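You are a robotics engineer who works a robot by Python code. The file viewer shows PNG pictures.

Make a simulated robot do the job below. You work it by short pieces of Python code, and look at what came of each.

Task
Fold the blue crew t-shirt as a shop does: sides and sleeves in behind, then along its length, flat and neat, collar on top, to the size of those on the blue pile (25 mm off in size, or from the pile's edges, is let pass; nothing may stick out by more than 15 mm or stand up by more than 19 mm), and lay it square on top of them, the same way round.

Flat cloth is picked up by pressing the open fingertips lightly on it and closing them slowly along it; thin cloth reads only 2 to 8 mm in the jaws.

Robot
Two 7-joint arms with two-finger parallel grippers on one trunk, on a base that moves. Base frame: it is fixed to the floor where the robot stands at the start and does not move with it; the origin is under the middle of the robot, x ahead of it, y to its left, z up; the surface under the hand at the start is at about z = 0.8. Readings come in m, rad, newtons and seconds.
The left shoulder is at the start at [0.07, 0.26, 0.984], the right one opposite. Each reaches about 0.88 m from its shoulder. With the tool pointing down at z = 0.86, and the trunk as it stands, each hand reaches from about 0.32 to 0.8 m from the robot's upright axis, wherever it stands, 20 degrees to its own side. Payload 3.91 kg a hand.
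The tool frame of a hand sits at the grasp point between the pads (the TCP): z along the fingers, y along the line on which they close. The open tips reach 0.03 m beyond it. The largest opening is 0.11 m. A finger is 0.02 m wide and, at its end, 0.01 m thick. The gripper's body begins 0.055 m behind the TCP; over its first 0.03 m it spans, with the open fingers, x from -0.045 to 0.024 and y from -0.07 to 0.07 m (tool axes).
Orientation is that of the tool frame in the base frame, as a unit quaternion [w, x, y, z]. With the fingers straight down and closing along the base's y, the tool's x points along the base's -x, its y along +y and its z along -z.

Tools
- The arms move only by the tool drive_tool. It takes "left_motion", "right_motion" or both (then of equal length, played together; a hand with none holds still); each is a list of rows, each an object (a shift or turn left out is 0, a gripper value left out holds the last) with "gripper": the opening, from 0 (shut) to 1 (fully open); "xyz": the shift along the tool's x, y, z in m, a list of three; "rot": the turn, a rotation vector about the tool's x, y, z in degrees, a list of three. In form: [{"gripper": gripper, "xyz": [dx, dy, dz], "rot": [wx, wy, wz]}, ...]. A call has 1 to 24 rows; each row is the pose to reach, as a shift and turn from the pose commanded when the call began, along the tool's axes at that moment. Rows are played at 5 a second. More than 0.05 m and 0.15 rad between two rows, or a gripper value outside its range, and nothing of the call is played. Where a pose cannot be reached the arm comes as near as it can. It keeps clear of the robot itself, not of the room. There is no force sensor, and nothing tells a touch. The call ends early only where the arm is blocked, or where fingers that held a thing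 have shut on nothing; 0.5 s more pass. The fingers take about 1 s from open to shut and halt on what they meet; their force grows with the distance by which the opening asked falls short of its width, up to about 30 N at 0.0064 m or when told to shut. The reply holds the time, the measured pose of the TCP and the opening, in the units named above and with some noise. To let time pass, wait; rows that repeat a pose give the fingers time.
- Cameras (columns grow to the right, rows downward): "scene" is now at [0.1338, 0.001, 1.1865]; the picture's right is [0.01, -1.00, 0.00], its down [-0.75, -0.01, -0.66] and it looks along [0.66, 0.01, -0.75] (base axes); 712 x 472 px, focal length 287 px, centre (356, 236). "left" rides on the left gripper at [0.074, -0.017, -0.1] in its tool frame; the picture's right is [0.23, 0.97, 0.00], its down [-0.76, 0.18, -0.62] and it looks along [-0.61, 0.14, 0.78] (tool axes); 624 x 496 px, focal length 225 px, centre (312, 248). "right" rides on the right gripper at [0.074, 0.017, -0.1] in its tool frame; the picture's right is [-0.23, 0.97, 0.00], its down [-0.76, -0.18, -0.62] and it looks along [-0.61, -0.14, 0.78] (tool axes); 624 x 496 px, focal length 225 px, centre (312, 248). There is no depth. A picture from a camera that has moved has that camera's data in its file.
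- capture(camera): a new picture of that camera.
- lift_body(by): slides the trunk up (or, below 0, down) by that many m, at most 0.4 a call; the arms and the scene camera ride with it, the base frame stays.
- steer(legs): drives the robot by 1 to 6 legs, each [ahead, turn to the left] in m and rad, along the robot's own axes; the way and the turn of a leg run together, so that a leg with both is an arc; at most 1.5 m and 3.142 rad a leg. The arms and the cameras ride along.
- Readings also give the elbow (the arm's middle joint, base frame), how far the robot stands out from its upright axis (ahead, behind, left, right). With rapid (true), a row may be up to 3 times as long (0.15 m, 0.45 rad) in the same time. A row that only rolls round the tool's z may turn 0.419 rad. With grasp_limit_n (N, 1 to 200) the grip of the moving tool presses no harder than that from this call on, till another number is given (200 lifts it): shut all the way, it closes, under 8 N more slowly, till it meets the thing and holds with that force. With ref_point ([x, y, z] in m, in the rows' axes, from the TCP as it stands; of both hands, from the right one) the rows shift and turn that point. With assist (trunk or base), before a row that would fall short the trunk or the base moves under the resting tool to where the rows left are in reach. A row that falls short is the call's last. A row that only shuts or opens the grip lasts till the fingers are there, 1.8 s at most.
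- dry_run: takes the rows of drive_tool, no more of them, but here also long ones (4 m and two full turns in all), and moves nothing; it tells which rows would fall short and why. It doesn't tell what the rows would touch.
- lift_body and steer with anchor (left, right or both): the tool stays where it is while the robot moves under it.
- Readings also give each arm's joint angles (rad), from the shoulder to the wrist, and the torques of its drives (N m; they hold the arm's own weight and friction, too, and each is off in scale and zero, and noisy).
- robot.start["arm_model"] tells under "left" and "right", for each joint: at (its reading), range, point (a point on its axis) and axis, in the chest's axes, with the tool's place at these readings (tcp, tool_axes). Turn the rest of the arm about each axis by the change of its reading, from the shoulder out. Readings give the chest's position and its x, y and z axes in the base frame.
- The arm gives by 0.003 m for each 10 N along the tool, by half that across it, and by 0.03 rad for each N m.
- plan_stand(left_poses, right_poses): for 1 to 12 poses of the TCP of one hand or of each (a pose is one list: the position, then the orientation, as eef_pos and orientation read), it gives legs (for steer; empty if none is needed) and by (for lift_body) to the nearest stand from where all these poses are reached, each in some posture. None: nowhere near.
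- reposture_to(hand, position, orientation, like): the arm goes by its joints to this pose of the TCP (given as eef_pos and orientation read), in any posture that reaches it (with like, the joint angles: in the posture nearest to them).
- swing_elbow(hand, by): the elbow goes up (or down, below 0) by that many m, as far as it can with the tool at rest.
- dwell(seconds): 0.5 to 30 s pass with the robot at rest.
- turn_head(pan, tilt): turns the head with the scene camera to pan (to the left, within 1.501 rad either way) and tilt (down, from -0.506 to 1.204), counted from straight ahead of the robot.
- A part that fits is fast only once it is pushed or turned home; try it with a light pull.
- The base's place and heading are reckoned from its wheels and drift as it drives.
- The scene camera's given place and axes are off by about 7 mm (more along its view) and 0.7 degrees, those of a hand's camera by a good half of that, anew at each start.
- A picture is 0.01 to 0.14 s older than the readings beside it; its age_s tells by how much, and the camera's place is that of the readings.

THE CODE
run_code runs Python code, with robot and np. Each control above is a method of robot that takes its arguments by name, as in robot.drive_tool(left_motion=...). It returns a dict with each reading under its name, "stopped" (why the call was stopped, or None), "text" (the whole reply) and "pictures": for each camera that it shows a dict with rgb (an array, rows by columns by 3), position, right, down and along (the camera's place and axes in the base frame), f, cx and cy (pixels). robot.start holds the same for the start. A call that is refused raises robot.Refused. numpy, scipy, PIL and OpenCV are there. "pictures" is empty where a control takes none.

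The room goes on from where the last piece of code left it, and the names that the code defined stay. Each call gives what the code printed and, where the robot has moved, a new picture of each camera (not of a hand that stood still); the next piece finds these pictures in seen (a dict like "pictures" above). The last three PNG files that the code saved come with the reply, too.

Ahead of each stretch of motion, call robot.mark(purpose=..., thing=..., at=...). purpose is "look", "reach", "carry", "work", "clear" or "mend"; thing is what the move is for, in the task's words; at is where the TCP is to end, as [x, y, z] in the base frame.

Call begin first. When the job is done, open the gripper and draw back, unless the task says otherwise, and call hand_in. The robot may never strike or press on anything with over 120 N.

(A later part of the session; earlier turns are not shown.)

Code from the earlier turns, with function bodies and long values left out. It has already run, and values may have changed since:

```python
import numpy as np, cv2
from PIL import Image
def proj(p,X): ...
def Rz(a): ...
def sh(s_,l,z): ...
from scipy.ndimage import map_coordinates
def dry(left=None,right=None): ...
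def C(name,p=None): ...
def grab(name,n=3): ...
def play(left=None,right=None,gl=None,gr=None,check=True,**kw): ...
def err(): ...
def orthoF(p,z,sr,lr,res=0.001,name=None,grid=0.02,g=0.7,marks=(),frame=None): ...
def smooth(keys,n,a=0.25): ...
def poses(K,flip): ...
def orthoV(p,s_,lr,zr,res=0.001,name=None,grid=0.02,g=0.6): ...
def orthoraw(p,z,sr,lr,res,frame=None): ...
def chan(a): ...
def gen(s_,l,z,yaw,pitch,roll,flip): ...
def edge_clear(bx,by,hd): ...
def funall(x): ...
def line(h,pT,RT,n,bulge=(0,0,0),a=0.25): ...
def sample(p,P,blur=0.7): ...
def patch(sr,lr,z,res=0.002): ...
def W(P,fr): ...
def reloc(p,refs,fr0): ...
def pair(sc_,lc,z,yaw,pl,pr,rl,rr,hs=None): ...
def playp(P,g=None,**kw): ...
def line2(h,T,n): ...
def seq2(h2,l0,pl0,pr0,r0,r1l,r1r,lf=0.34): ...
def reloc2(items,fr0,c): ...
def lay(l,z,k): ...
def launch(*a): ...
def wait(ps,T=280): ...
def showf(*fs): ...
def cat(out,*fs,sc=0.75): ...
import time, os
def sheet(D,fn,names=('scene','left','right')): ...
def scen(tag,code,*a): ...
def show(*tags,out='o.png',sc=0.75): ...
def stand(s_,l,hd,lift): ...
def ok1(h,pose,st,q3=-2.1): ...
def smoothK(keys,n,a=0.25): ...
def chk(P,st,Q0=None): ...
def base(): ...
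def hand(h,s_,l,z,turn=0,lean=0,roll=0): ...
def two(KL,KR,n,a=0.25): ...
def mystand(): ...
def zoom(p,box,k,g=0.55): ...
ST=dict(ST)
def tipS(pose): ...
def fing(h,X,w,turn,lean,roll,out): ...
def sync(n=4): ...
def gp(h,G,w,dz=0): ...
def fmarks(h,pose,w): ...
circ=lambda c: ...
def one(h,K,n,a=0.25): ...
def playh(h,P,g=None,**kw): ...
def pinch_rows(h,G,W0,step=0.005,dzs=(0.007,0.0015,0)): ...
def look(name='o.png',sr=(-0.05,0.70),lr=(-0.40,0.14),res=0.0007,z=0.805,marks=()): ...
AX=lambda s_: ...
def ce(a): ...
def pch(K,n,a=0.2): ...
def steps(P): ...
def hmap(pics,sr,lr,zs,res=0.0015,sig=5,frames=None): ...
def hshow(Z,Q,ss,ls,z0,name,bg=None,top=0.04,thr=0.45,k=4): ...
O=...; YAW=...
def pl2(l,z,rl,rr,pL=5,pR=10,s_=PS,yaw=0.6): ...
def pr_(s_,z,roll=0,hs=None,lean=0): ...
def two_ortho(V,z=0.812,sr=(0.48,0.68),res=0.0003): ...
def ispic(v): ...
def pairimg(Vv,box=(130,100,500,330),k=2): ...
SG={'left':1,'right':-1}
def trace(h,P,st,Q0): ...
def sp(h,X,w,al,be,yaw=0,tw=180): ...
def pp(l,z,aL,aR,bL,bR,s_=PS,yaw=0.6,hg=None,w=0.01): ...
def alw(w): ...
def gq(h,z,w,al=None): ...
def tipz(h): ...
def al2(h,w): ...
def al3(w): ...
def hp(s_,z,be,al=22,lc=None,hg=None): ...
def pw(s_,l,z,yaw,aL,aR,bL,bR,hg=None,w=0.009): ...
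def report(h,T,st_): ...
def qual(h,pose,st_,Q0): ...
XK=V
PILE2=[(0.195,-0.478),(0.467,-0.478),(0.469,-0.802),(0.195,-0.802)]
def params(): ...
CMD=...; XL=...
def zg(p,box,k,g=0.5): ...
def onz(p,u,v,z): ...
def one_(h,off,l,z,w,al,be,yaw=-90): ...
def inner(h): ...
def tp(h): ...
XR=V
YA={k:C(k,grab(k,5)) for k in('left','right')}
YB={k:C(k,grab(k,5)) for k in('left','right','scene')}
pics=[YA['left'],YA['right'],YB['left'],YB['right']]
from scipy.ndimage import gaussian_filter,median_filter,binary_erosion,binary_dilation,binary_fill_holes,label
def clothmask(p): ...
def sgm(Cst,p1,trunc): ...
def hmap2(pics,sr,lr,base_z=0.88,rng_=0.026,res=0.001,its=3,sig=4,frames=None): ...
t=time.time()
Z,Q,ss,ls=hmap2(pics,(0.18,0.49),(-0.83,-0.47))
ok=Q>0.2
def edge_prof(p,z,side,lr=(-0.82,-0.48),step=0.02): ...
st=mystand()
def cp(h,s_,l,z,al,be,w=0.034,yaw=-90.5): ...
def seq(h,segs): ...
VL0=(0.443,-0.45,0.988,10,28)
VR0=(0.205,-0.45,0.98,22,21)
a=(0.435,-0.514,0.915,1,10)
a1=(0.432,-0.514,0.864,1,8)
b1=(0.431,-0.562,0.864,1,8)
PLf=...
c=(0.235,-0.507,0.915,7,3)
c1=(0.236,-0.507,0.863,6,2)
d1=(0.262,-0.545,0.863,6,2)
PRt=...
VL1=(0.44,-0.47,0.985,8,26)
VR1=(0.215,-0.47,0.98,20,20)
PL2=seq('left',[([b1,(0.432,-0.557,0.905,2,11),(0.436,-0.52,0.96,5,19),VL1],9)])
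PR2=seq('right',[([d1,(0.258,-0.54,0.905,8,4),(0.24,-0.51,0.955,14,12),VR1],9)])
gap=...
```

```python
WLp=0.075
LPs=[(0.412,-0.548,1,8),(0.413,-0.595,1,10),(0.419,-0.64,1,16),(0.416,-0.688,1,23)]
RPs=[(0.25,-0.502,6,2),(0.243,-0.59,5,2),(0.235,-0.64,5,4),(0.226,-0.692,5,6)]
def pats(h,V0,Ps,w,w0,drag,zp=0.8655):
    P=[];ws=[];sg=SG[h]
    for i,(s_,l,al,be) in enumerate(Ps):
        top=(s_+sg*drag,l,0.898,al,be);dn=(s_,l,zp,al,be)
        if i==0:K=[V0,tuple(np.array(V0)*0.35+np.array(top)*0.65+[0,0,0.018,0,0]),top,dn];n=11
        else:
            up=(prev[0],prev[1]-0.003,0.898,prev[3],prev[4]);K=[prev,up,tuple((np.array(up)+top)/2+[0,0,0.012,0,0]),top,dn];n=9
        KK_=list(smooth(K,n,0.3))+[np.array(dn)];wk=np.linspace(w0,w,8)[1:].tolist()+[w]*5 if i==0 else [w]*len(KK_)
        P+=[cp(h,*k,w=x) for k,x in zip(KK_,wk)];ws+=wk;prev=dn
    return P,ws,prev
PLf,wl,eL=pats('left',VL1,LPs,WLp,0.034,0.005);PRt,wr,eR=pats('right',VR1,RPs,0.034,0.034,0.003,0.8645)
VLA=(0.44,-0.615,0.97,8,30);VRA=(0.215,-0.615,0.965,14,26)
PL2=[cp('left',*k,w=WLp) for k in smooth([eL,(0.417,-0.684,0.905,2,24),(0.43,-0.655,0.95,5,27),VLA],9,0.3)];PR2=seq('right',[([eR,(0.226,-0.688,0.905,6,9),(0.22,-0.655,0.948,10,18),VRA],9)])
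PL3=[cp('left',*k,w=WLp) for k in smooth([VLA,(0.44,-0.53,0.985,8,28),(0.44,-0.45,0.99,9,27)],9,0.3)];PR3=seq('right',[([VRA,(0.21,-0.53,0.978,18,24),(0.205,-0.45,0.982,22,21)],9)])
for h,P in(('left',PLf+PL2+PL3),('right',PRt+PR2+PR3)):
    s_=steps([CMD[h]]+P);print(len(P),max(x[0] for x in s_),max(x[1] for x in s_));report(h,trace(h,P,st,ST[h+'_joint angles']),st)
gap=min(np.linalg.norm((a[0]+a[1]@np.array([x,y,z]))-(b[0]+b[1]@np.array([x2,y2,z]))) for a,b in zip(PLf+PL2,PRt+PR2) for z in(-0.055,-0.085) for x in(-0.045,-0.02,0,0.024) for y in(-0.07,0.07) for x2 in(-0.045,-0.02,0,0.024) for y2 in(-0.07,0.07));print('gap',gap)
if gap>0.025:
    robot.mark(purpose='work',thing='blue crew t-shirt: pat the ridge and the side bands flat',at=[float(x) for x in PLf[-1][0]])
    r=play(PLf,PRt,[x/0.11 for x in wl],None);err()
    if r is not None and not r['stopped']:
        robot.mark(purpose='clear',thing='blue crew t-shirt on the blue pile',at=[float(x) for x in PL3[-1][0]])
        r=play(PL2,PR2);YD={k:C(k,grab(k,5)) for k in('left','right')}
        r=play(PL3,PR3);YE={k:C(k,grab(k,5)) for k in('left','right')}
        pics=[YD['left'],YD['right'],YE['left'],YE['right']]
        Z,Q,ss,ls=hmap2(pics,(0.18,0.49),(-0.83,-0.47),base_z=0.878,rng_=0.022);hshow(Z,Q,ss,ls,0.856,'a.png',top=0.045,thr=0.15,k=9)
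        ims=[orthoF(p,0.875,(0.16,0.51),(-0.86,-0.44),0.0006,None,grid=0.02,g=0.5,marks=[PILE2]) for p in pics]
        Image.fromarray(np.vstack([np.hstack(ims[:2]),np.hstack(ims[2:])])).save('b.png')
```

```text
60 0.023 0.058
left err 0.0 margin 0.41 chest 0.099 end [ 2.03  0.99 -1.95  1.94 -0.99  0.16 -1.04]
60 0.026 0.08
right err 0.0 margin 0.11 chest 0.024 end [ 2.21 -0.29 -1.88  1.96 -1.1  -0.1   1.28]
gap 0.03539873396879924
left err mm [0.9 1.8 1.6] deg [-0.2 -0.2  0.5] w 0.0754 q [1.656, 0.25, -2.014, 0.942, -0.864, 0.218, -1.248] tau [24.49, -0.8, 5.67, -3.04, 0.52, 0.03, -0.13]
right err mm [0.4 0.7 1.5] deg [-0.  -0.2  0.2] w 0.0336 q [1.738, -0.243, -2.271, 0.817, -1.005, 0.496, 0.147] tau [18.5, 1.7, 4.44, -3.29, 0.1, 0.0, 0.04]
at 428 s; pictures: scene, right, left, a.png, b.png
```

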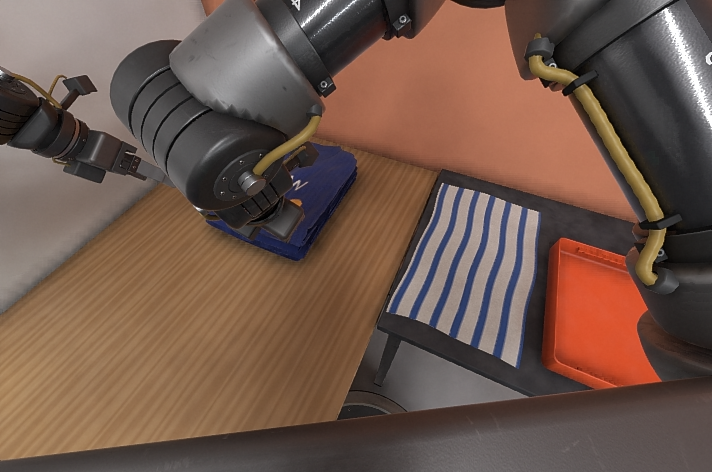

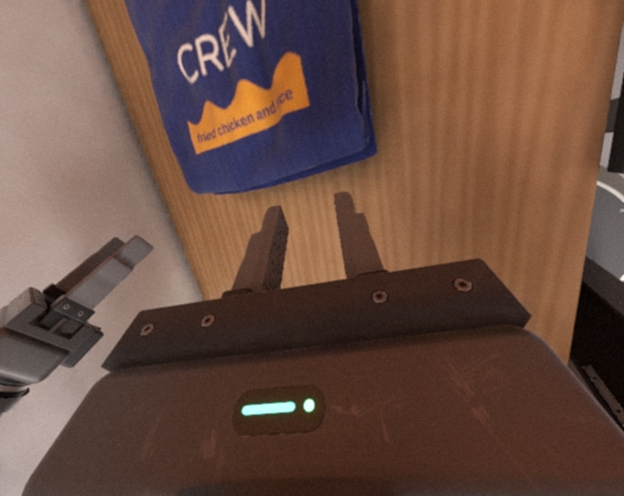

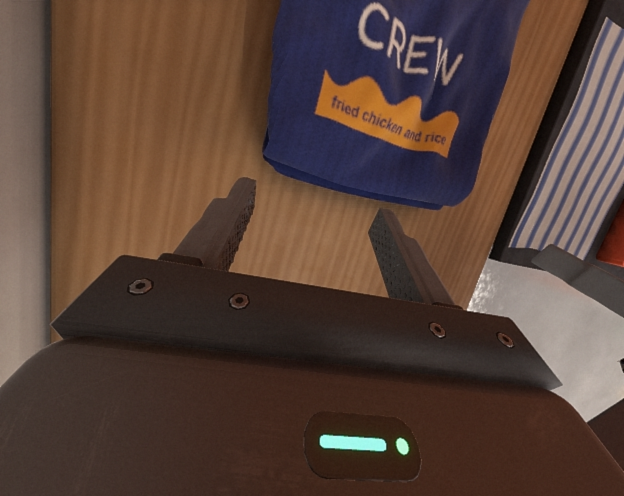

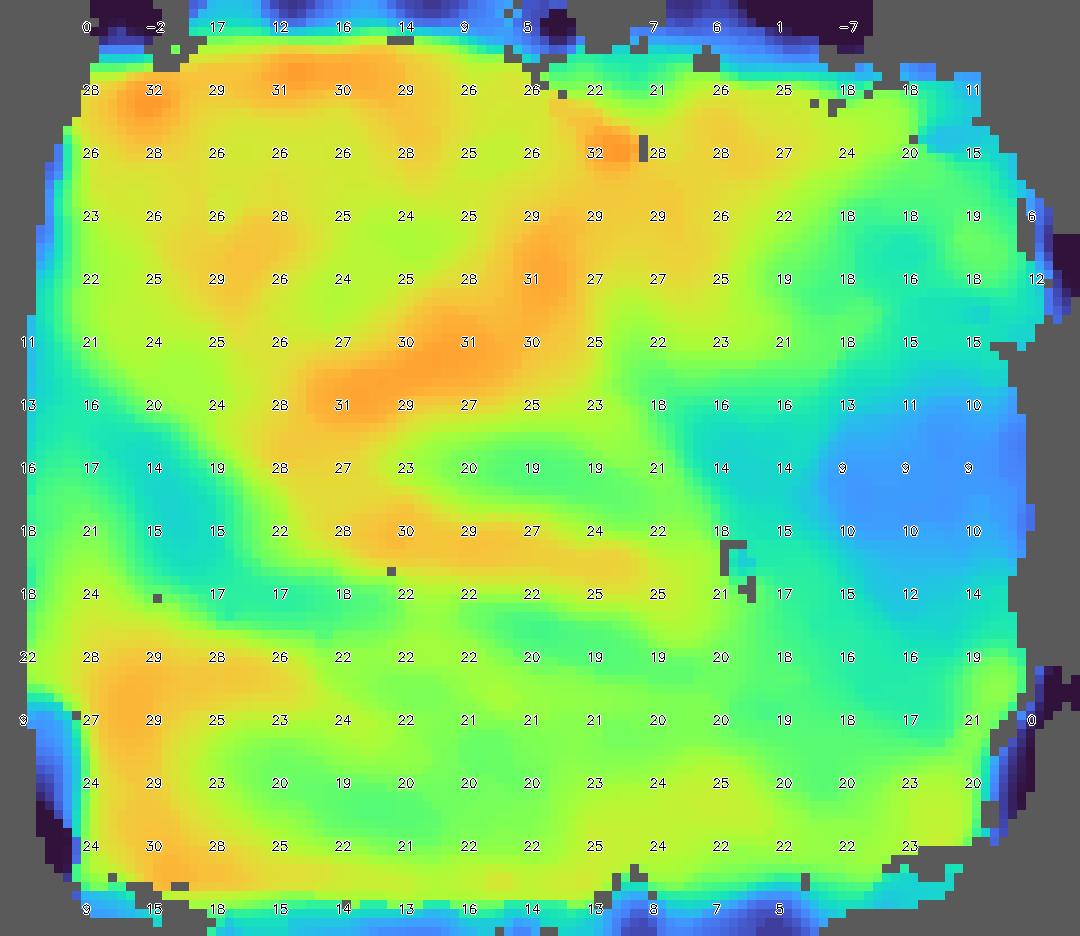

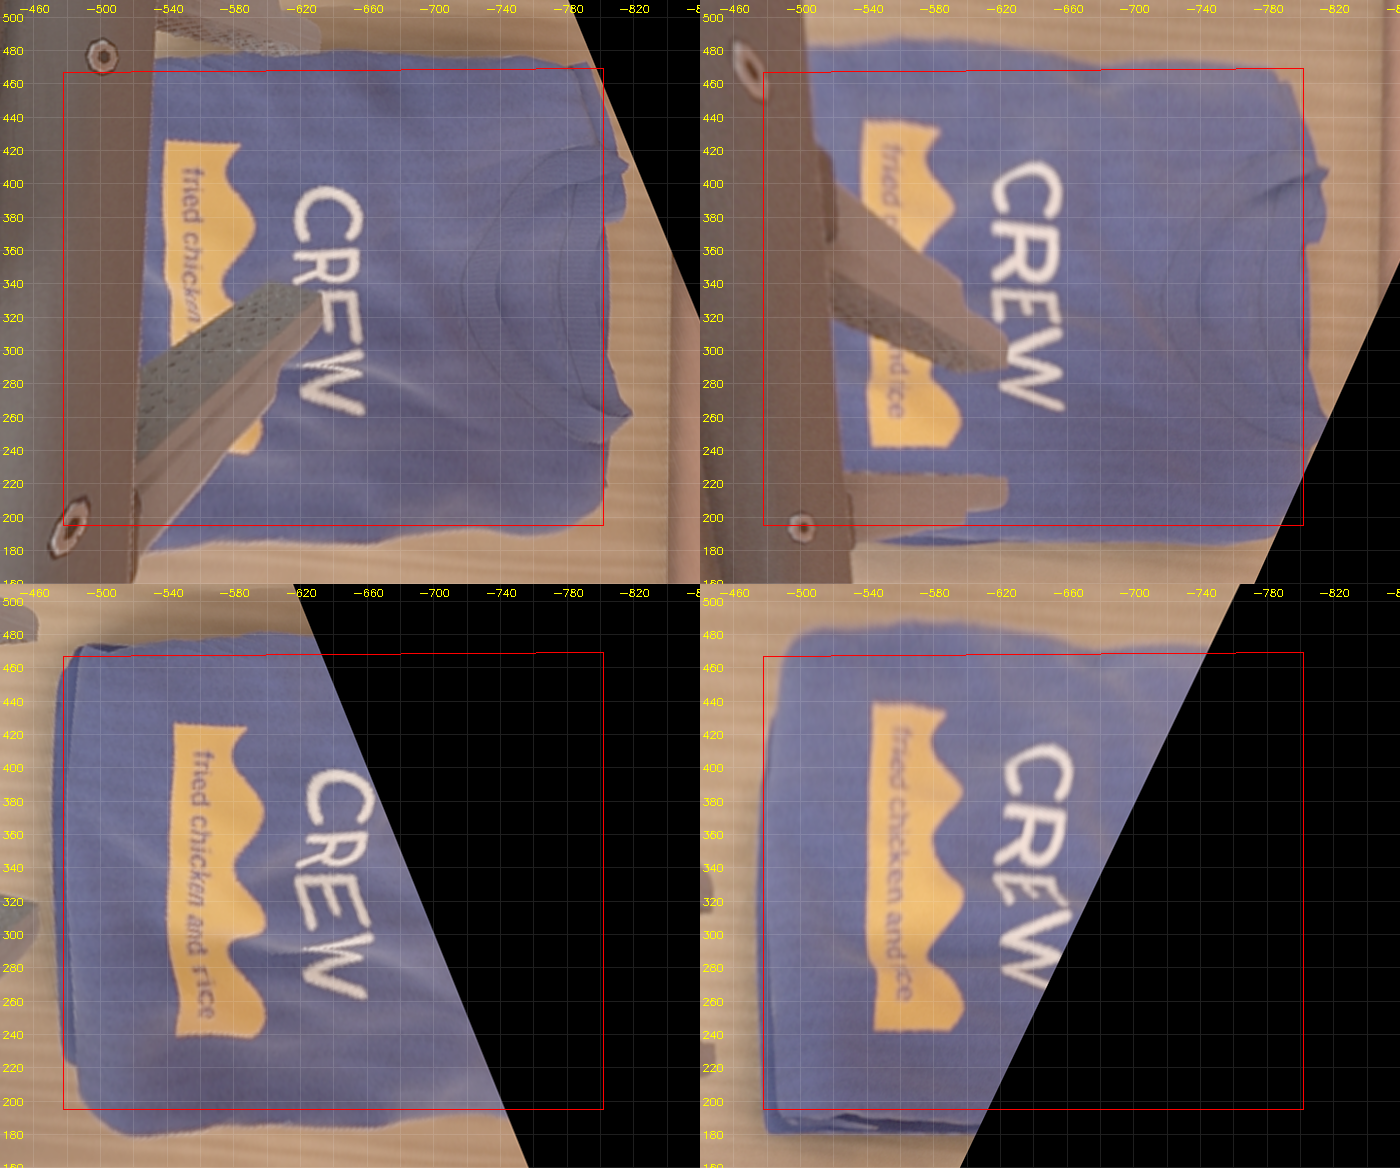

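```python
Image.fromarray(np.vstack([np.hstack([zg(YD['left'],(280,0,520,110),3.2),zg(YD['right'],(120,0,360,110),3.2)]),np.hstack([zg(YE['left'],(255,120,495,230),3.2),zg(YE['right'],(160,110,400,220),3.2)]),np.hstack([zg(XR['left'],(280,100,520,210),3.2),zg(XR['right'],(90,130,330,240),3.2)])])).save('a.png')
for z in(0.87,):
    ims=[orthoF(p,z,(0.17,0.49),(-0.85,-0.74),0.0003,None,grid=0.01,g=0.45,marks=[PILE2]) for p in(XR['left'],XR['right'],YD['left'],YD['right'])]
    Image.fromarray(np.hstack(ims)).save('b.png')
```

```text
at 428 s; pictures: a.png, b.png
```

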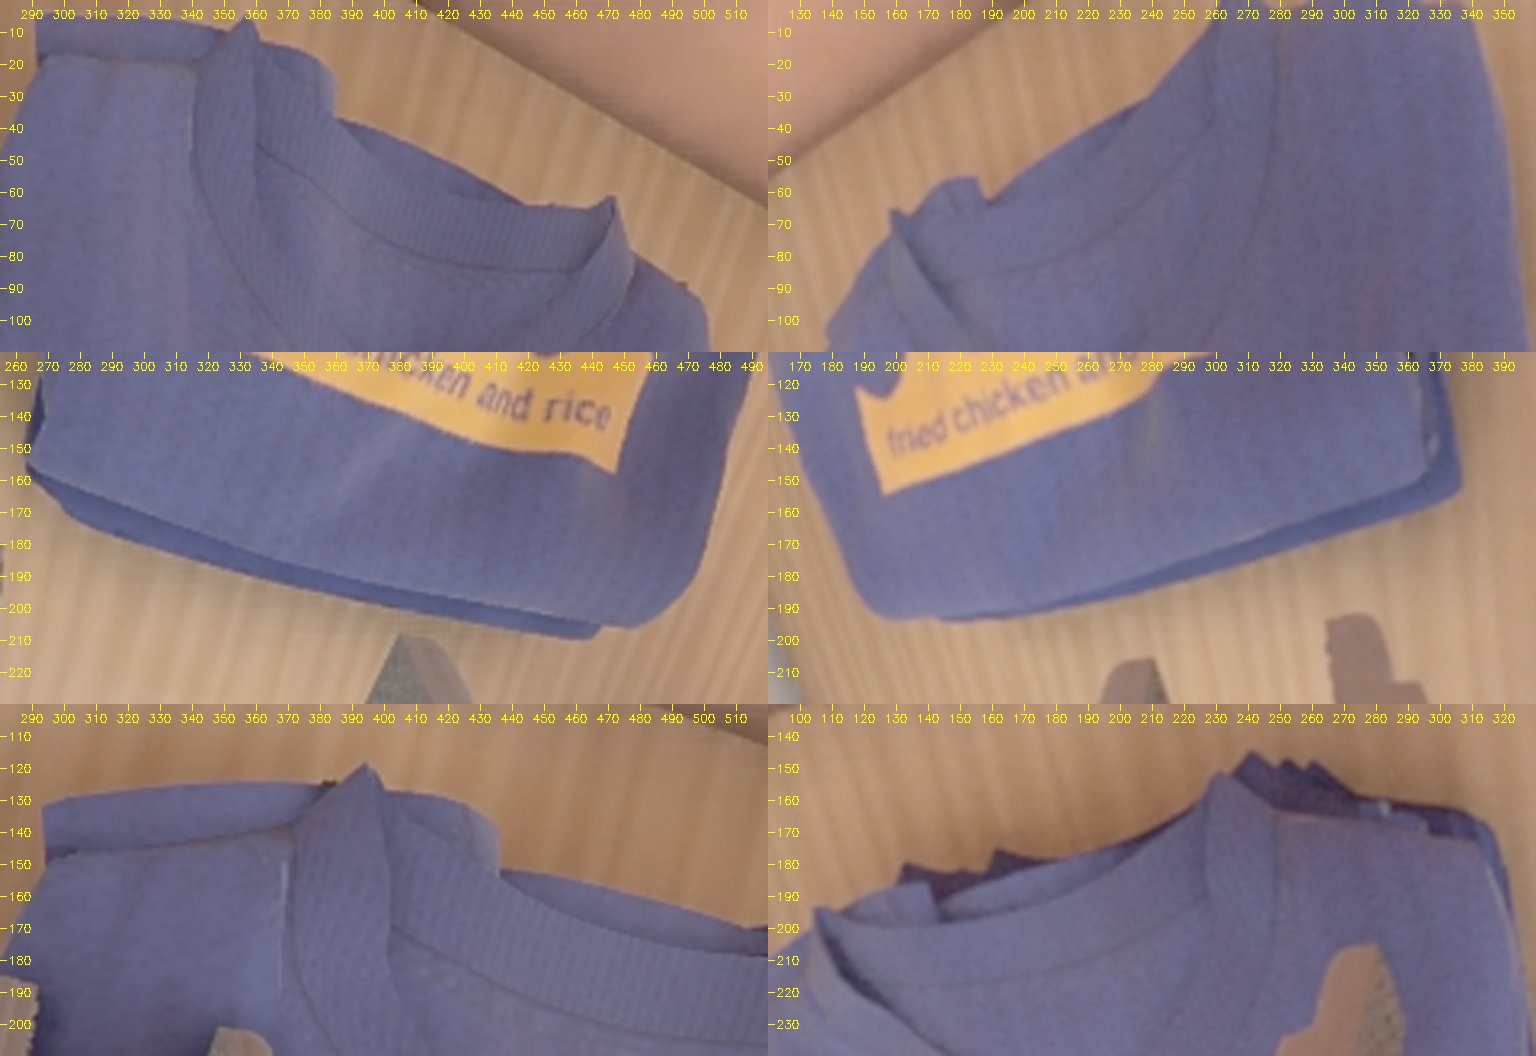

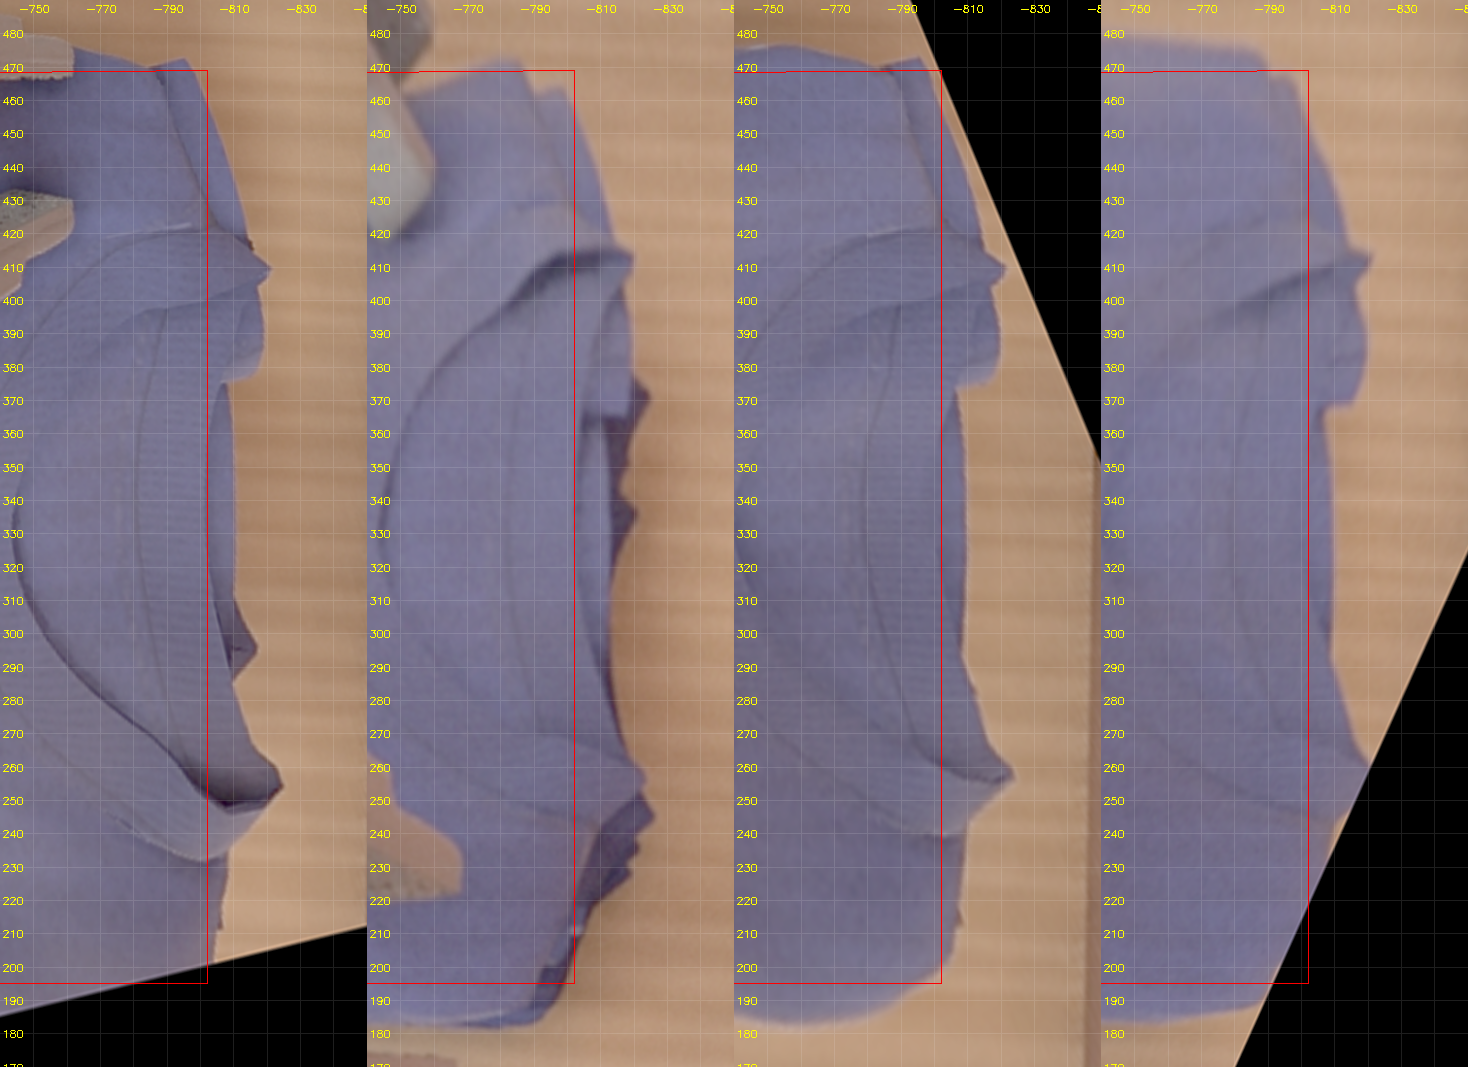

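```python
VLB=(0.44,-0.45,0.99,9,27);VRB=(0.205,-0.45,0.982,22,21)
SL,SR=0.428,0.234;ZD=0.8648
KL_=smooth([VLB,(0.435,-0.60,0.965,5,30),(0.43,-0.72,0.915,2,34),(SL,-0.737,0.885,1,35),(SL,-0.738,ZD,0.5,35)],16,0.3)
KR_=smooth([VRB,(0.218,-0.60,0.962,13,23),(0.231,-0.72,0.915,4,25),(SR,-0.740,0.885,2,25),(SR,-0.741,ZD,1,25)],16,0.3)
wl=list(np.linspace(0.075,0.034,11)[1:])+[0.034]*6
PLf=[cp('left',*k,w=w) for k,w in zip(KL_,wl)];PRt=[cp('right',*k) for k in KR_]
def drag(d0,d1,n):
    return [cp('left',SL,-0.738-d,ZD,0.5,35) for d in np.linspace(d0,d1,n+1)[1:]],[cp('right',SR,-0.741-d*0.85,ZD,1,25) for d in np.linspace(d0,d1,n+1)[1:]]
a,b=drag(0,0.012,5)
for h,P in(('left',PLf+a+drag(0.012,0.025,3)[0]),('right',PRt+b)):
    s_=steps([CMD[h]]+P);print(len(P),max(x[0] for x in s_),max(x[1] for x in s_));report(h,trace(h,P,st,ST[h+'_joint angles']),st)
robot.mark(purpose='work',thing='blue crew t-shirt: smooth the top half toward the collar',at=[float(x) for x in a[-1][0]])
r=play(PLf,PRt,[w/0.11 for w in wl],None);err();print(tp('left'),tp('right'))
YF={k:C(k,grab(k,3)) for k in('left','right','scene')}
r=play(a,b);err();print(tp('left'),tp('right'))
YG={k:C(k,grab(k,3)) for k in('left','right','scene')}
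ims=[orthoF(Y[h],0.868,(0.17,0.49),(-0.85,-0.74),0.0003,None,grid=0.01,g=0.45,marks=[PILE2]) for h in SG for Y in(YF,YG)]
Image.fromarray(np.hstack(ims)).save('b.png')
Image.fromarray(np.hstack([orthoF(Y['scene'],0.872,(0.16,0.51),(-0.72,-0.44),0.0005,None,grid=0.02,g=0.5,marks=[PILE2]) for Y in(YF,YG)])).save('a.png')
```

```text
24 0.029 0.019
left err 0.0 margin 0.47 chest 0.086 end [ 1.53  0.13 -1.9   0.56 -0.72  0.24 -1.45]
21 0.029 0.036
right err 3.53 margin 0.03 chest 0.025 end [ 1.63 -0.37 -2.28  0.52 -1.15  0.21 -0.03]
left err mm [0.8 1.9 2.4] deg [-0.2  0.1  0.1] w 0.0342 q [1.59, 0.257, -1.993, 0.869, -0.639, 0.159, -1.29] tau [24.6, -0.83, 5.67, -3.32, 0.87, 0.0, -0.09]
right err mm [0.7 0.9 2.8] deg [-0.3 -0.4  0.2] w 0.0336 q [1.649, -0.374, -2.29, 0.583, -1.148, 0.211, 0.023] tau [17.44, 0.61, 2.78, -3.46, 0.04, -0.11, 0.03]
[ 0.412 -0.736  0.868] [ 0.252 -0.74   0.868]
left err mm [1.5 2.7 2.1] deg [-0.2  0.2  0.1] w 0.0342 q [1.578, 0.206, -2.007, 0.766, -0.639, 0.211, -1.306] tau [25.2, -1.43, 5.01, -4.52, 1.19, 0.04, -0.12]
right err mm [0.9 2.2 2.6] deg [-0.1 -0.4  0.3] w 0.0336 q [1.628, -0.396, -2.34, 0.496, -1.136, 0.272, -0.016] tau [17.9, 1.98, 0.73, -3.9, 0.1, -0.51, 0.03]
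[ 0.412 -0.748  0.867] [ 0.252 -0.749  0.868]
at 434 s; pictures: scene, right, left, b.png, a.png
```

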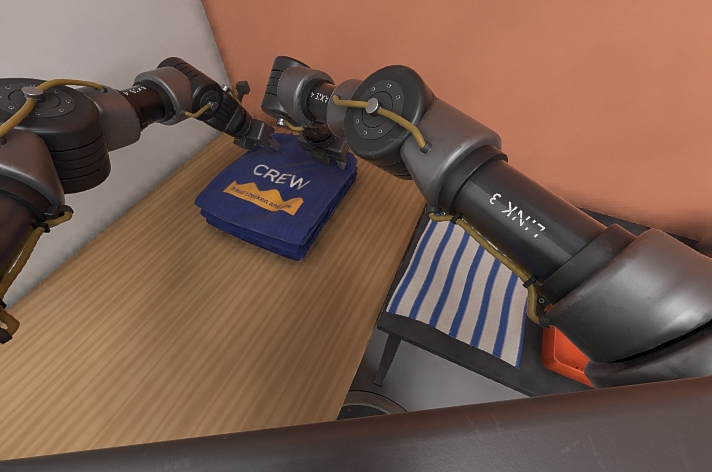

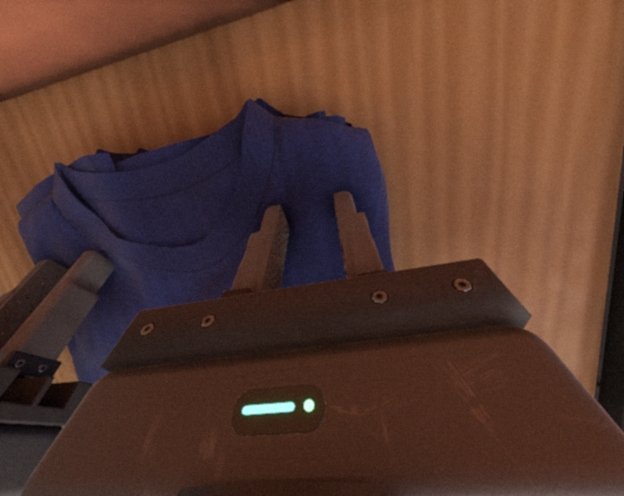

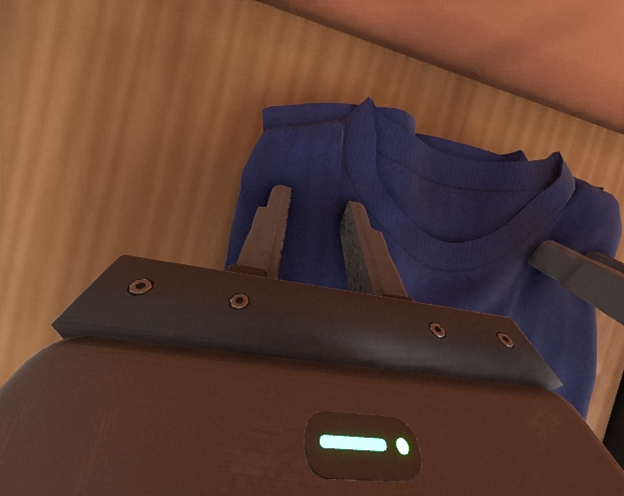

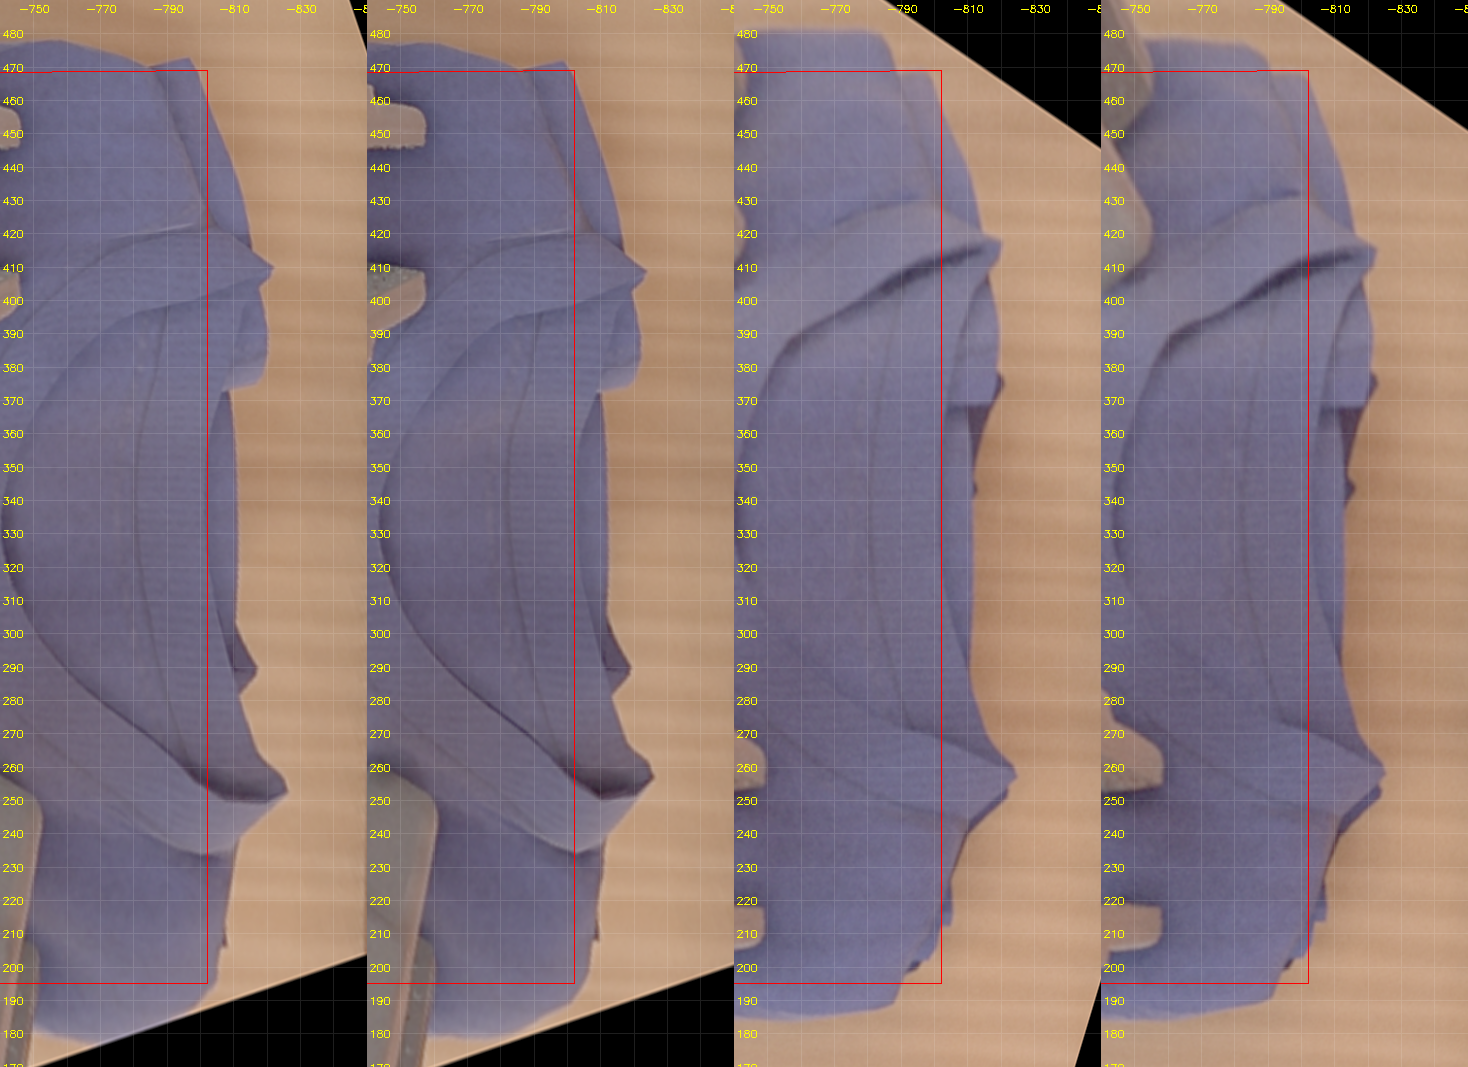

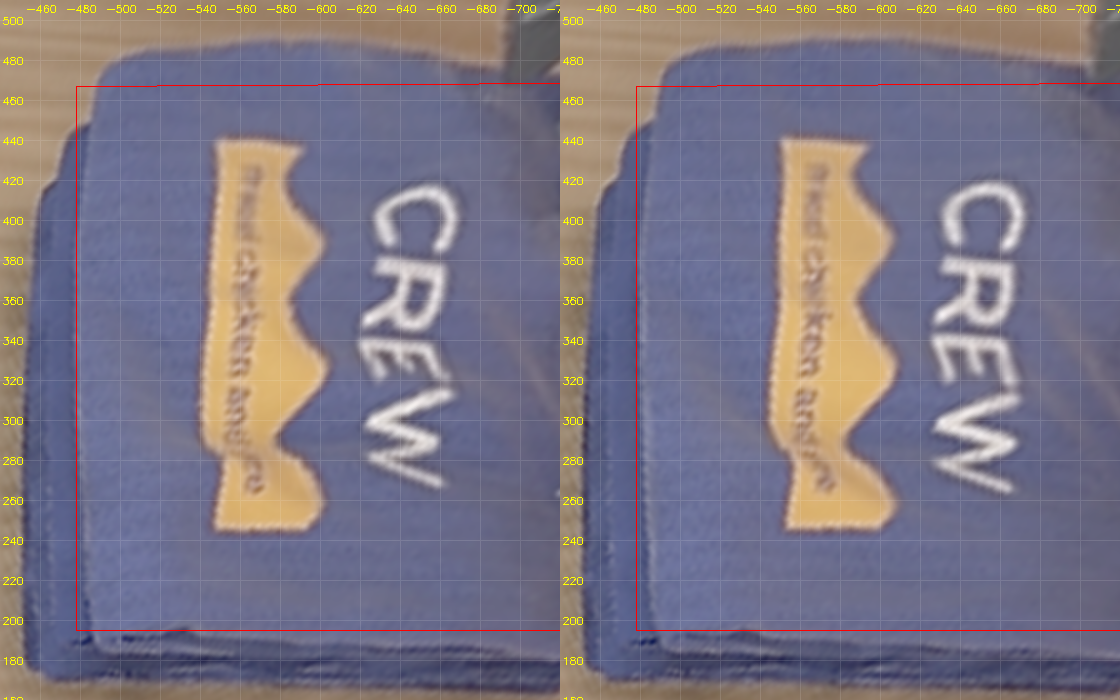

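```python
KL_=[(SL,-0.753,0.865,0.5,35.5),(SL,-0.757,0.8655,0.5,36),(SL,-0.762,0.8675,0.5,36.5),(SL-0.0005,-0.768,0.8682,0.5,37.2),(SL-0.001,-0.774,0.8682,0.5,38),(SL-0.0015,-0.780,0.8682,0.5,38.8),(SL-0.002,-0.786,0.8682,0.5,39.5),(SL-0.002,-0.792,0.8685,0.5,40.2),(SL-0.002,-0.797,0.871,0.5,41),(SL-0.002,-0.799,0.880,1,41),(SL-0.002,-0.797,0.895,1,41),(SL-0.002,-0.790,0.910,2,40)]
KR_=[(SR,-0.754,0.865,2,25),(SR,-0.758,0.8655,3,25),(SR,-0.763,0.8668,4,25),(SR+0.0005,-0.769,0.8672,4.7,25),(SR+0.001,-0.775,0.8672,5.3,25),(SR+0.0015,-0.781,0.8672,5.8,25),(SR+0.002,-0.787,0.8672,6.2,25),(SR+0.002,-0.793,0.8675,6.6,25),(SR+0.002,-0.798,0.870,7,25),(SR+0.002,-0.800,0.879,7.5,25),(SR+0.001,-0.798,0.894,8,25),(SR,-0.791,0.909,9,25)]
PLf=[cp('left',*k) for k in KL_];PRt=[cp('right',*k) for k in KR_]
for h,P in(('left',PLf),('right',PRt)):
    T=trace(h,P,st,ST[h+'_joint angles']);report(h,T,st);print(np.round(T[:,[1,3,7]].T,2))
print(dry(PLf,PRt))
```

```text
left err 0.0 margin 0.39 chest 0.078 end [ 1.59  0.1  -2.    0.54 -0.61  0.33 -1.33]
[[0.19 0.19 0.17 0.15 0.13 0.11 0.09 0.06 0.05 0.04 0.07 0.1 ]
 [0.73 0.69 0.65 0.61 0.58 0.54 0.49 0.45 0.43 0.42 0.48 0.54]
 [0.   0.   0.   0.   0.   0.   0.   0.   0.   0.   0.   0.  ]]
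right err 0.85 margin 0.03 chest 0.042 end [ 1.7  -0.24 -2.13  0.59 -1.11  0.14 -0.08]
[[-0.37 -0.36 -0.34 -0.33 -0.33 -0.34 -0.35 -0.35 -0.35 -0.34 -0.3  -0.24]
 [ 0.51  0.49  0.5   0.49  0.47  0.44  0.42  0.4   0.39  0.41  0.47  0.59]
 [ 0.85  0.    0.    0.    0.    0.    0.01  0.01  0.01  0.01  0.    0.  ]]
every row is in reach
at 434 s; pictures: scene
```

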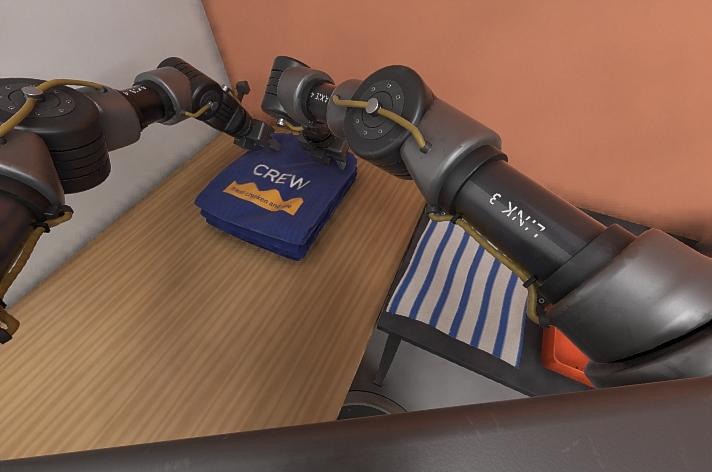

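```python
robot.mark(purpose='work',thing='blue crew t-shirt: smooth the top half toward the collar',at=[float(x) for x in PLf[-1][0]])
r=play(PLf[:4],PRt[:4]);err();print(tp('left'),tp('right'))
YH={k:C(k,grab(k,3)) for k in('left','right','scene')}
ims=[orthoF(Y[h],0.868,(0.17,0.49),(-0.85,-0.74),0.0003,None,grid=0.01,g=0.45,marks=[PILE2]) for h in SG for Y in(YG,YH)]
Image.fromarray(np.hstack(ims)).save('b.png')
Image.fromarray(np.hstack([orthoF(Y['scene'],0.872,(0.16,0.51),(-0.72,-0.44),0.0005,None,grid=0.02,g=0.5,marks=[PILE2]) for Y in(YG,YH)])).save('a.png')
```

```text
left err mm [0.9 1.4 0.6] deg [0.3 0.1 0.1] w 0.0342 q [1.559, 0.155, -2.014, 0.663, -0.607, 0.248, -1.319] tau [26.9, 0.25, 5.13, -3.46, 1.32, -0.19, -0.08]
right err mm [0.2 0.3 0.9] deg [0.2 0.1 0.2] w 0.0336 q [1.639, -0.335, -2.293, 0.534, -1.086, 0.234, -0.016] tau [19.37, 0.86, 2.41, -3.66, 0.15, -0.45, 0.02]
[ 0.411 -0.767  0.869] [ 0.252 -0.769  0.871]
at 435 s; pictures: scene, right, left, b.png, a.png
```

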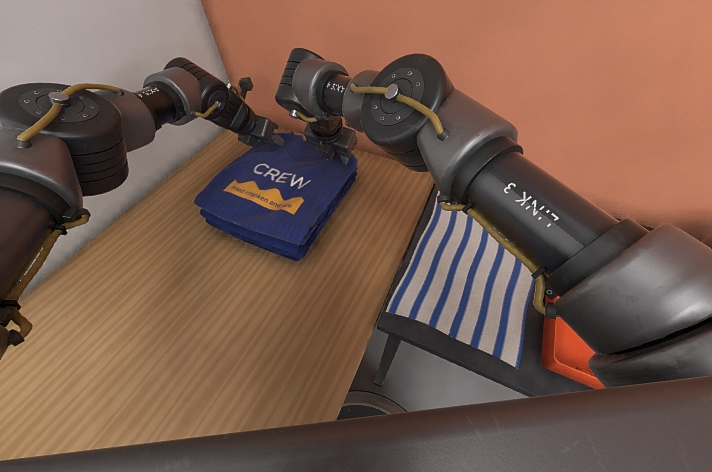

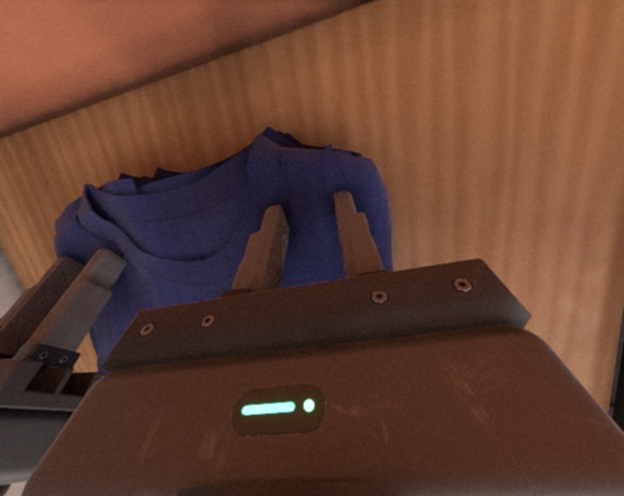

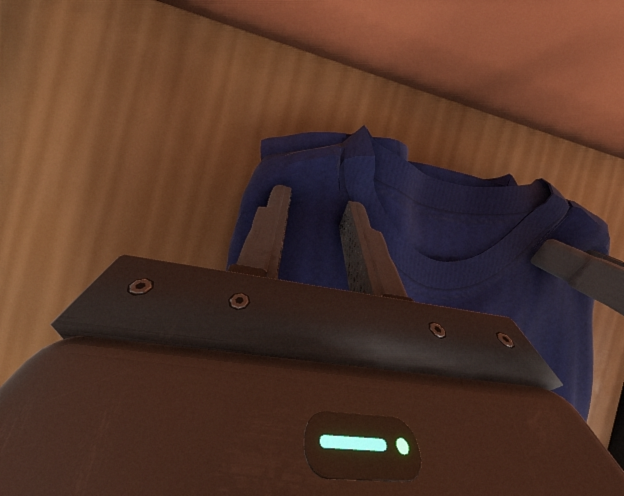

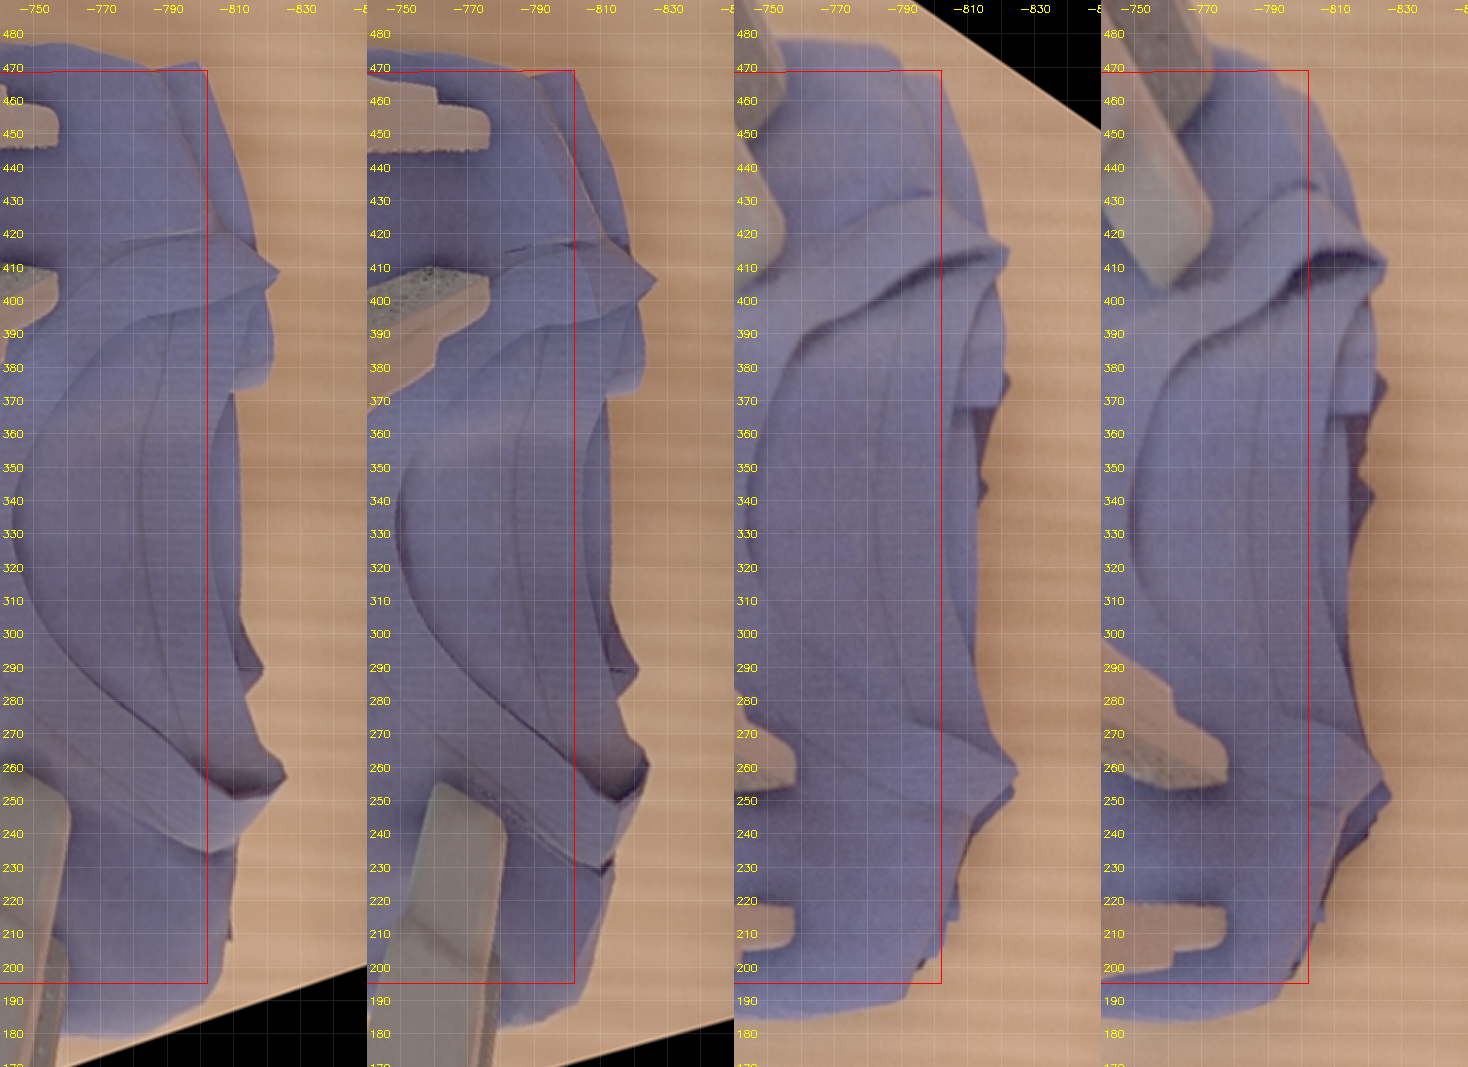

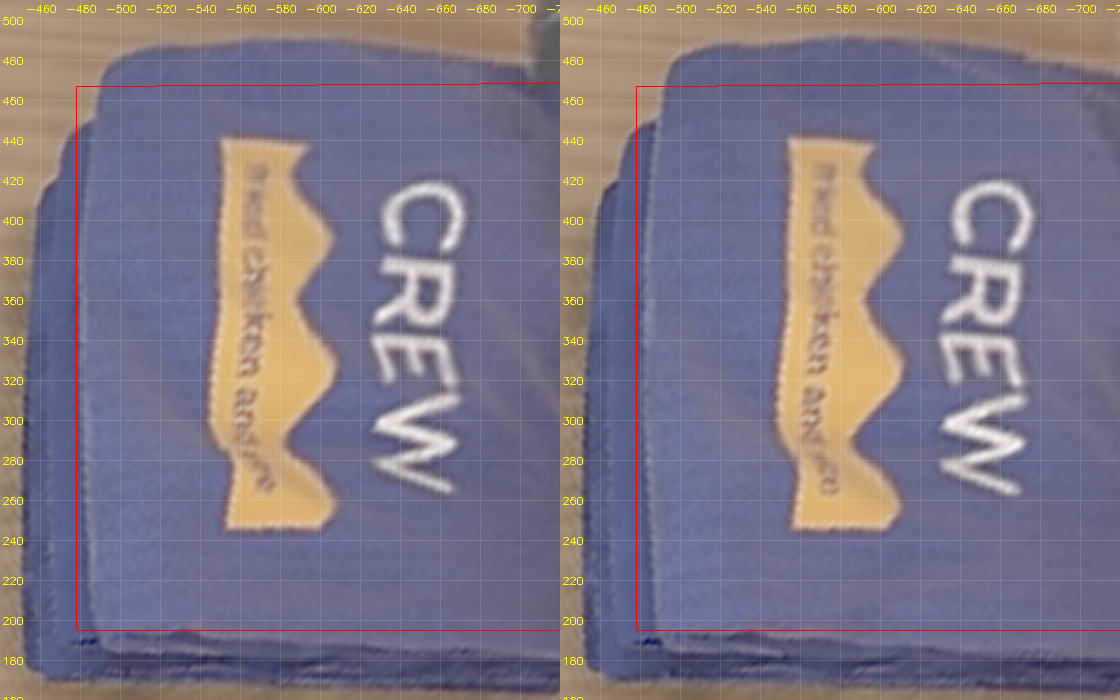

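```python
r=play(PLf[4:],PRt[4:]);err();print(tp('left'),tp('right'))
YI={k:C(k,grab(k,4)) for k in('left','right','scene')}
ims=[orthoF(Y[h],0.868,(0.17,0.49),(-0.85,-0.74),0.0003,None,grid=0.01,g=0.45,marks=[PILE2]) for h in SG for Y in(YF,YI)]
Image.fromarray(np.hstack(ims)).save('b.png')
Image.fromarray(np.hstack([orthoF(Y['scene'],0.872,(0.16,0.51),(-0.72,-0.44),0.0005,None,grid=0.02,g=0.5,marks=[PILE2]) for Y in(YF,YI)])).save('a.png')
Image.fromarray(np.hstack([zg(YI['left'],(270,150,570,300),2.5),zg(YI['right'],(90,140,390,290),2.5)])).save('c.png')
```

```text
left err mm [ 0.6  1.4 -0.1] deg [ 0.  -0.   0.1] w 0.0342 q [1.593, 0.112, -2.002, 0.562, -0.607, 0.326, -1.321] tau [28.21, 0.07, 4.57, -4.12, 1.22, -0.15, -0.2]
right err mm [1.2 0.6 1.1] deg [-0.  -0.3  0.2] w 0.0336 q [1.71, -0.237, -2.152, 0.62, -1.087, 0.157, -0.047] tau [19.81, 0.94, 3.72, -3.59, 0.29, -0.22, -0.01]
[ 0.41  -0.789  0.911] [ 0.252 -0.79   0.917]
at 437 s; pictures: scene, right, left, b.png, a.png, c.png
```

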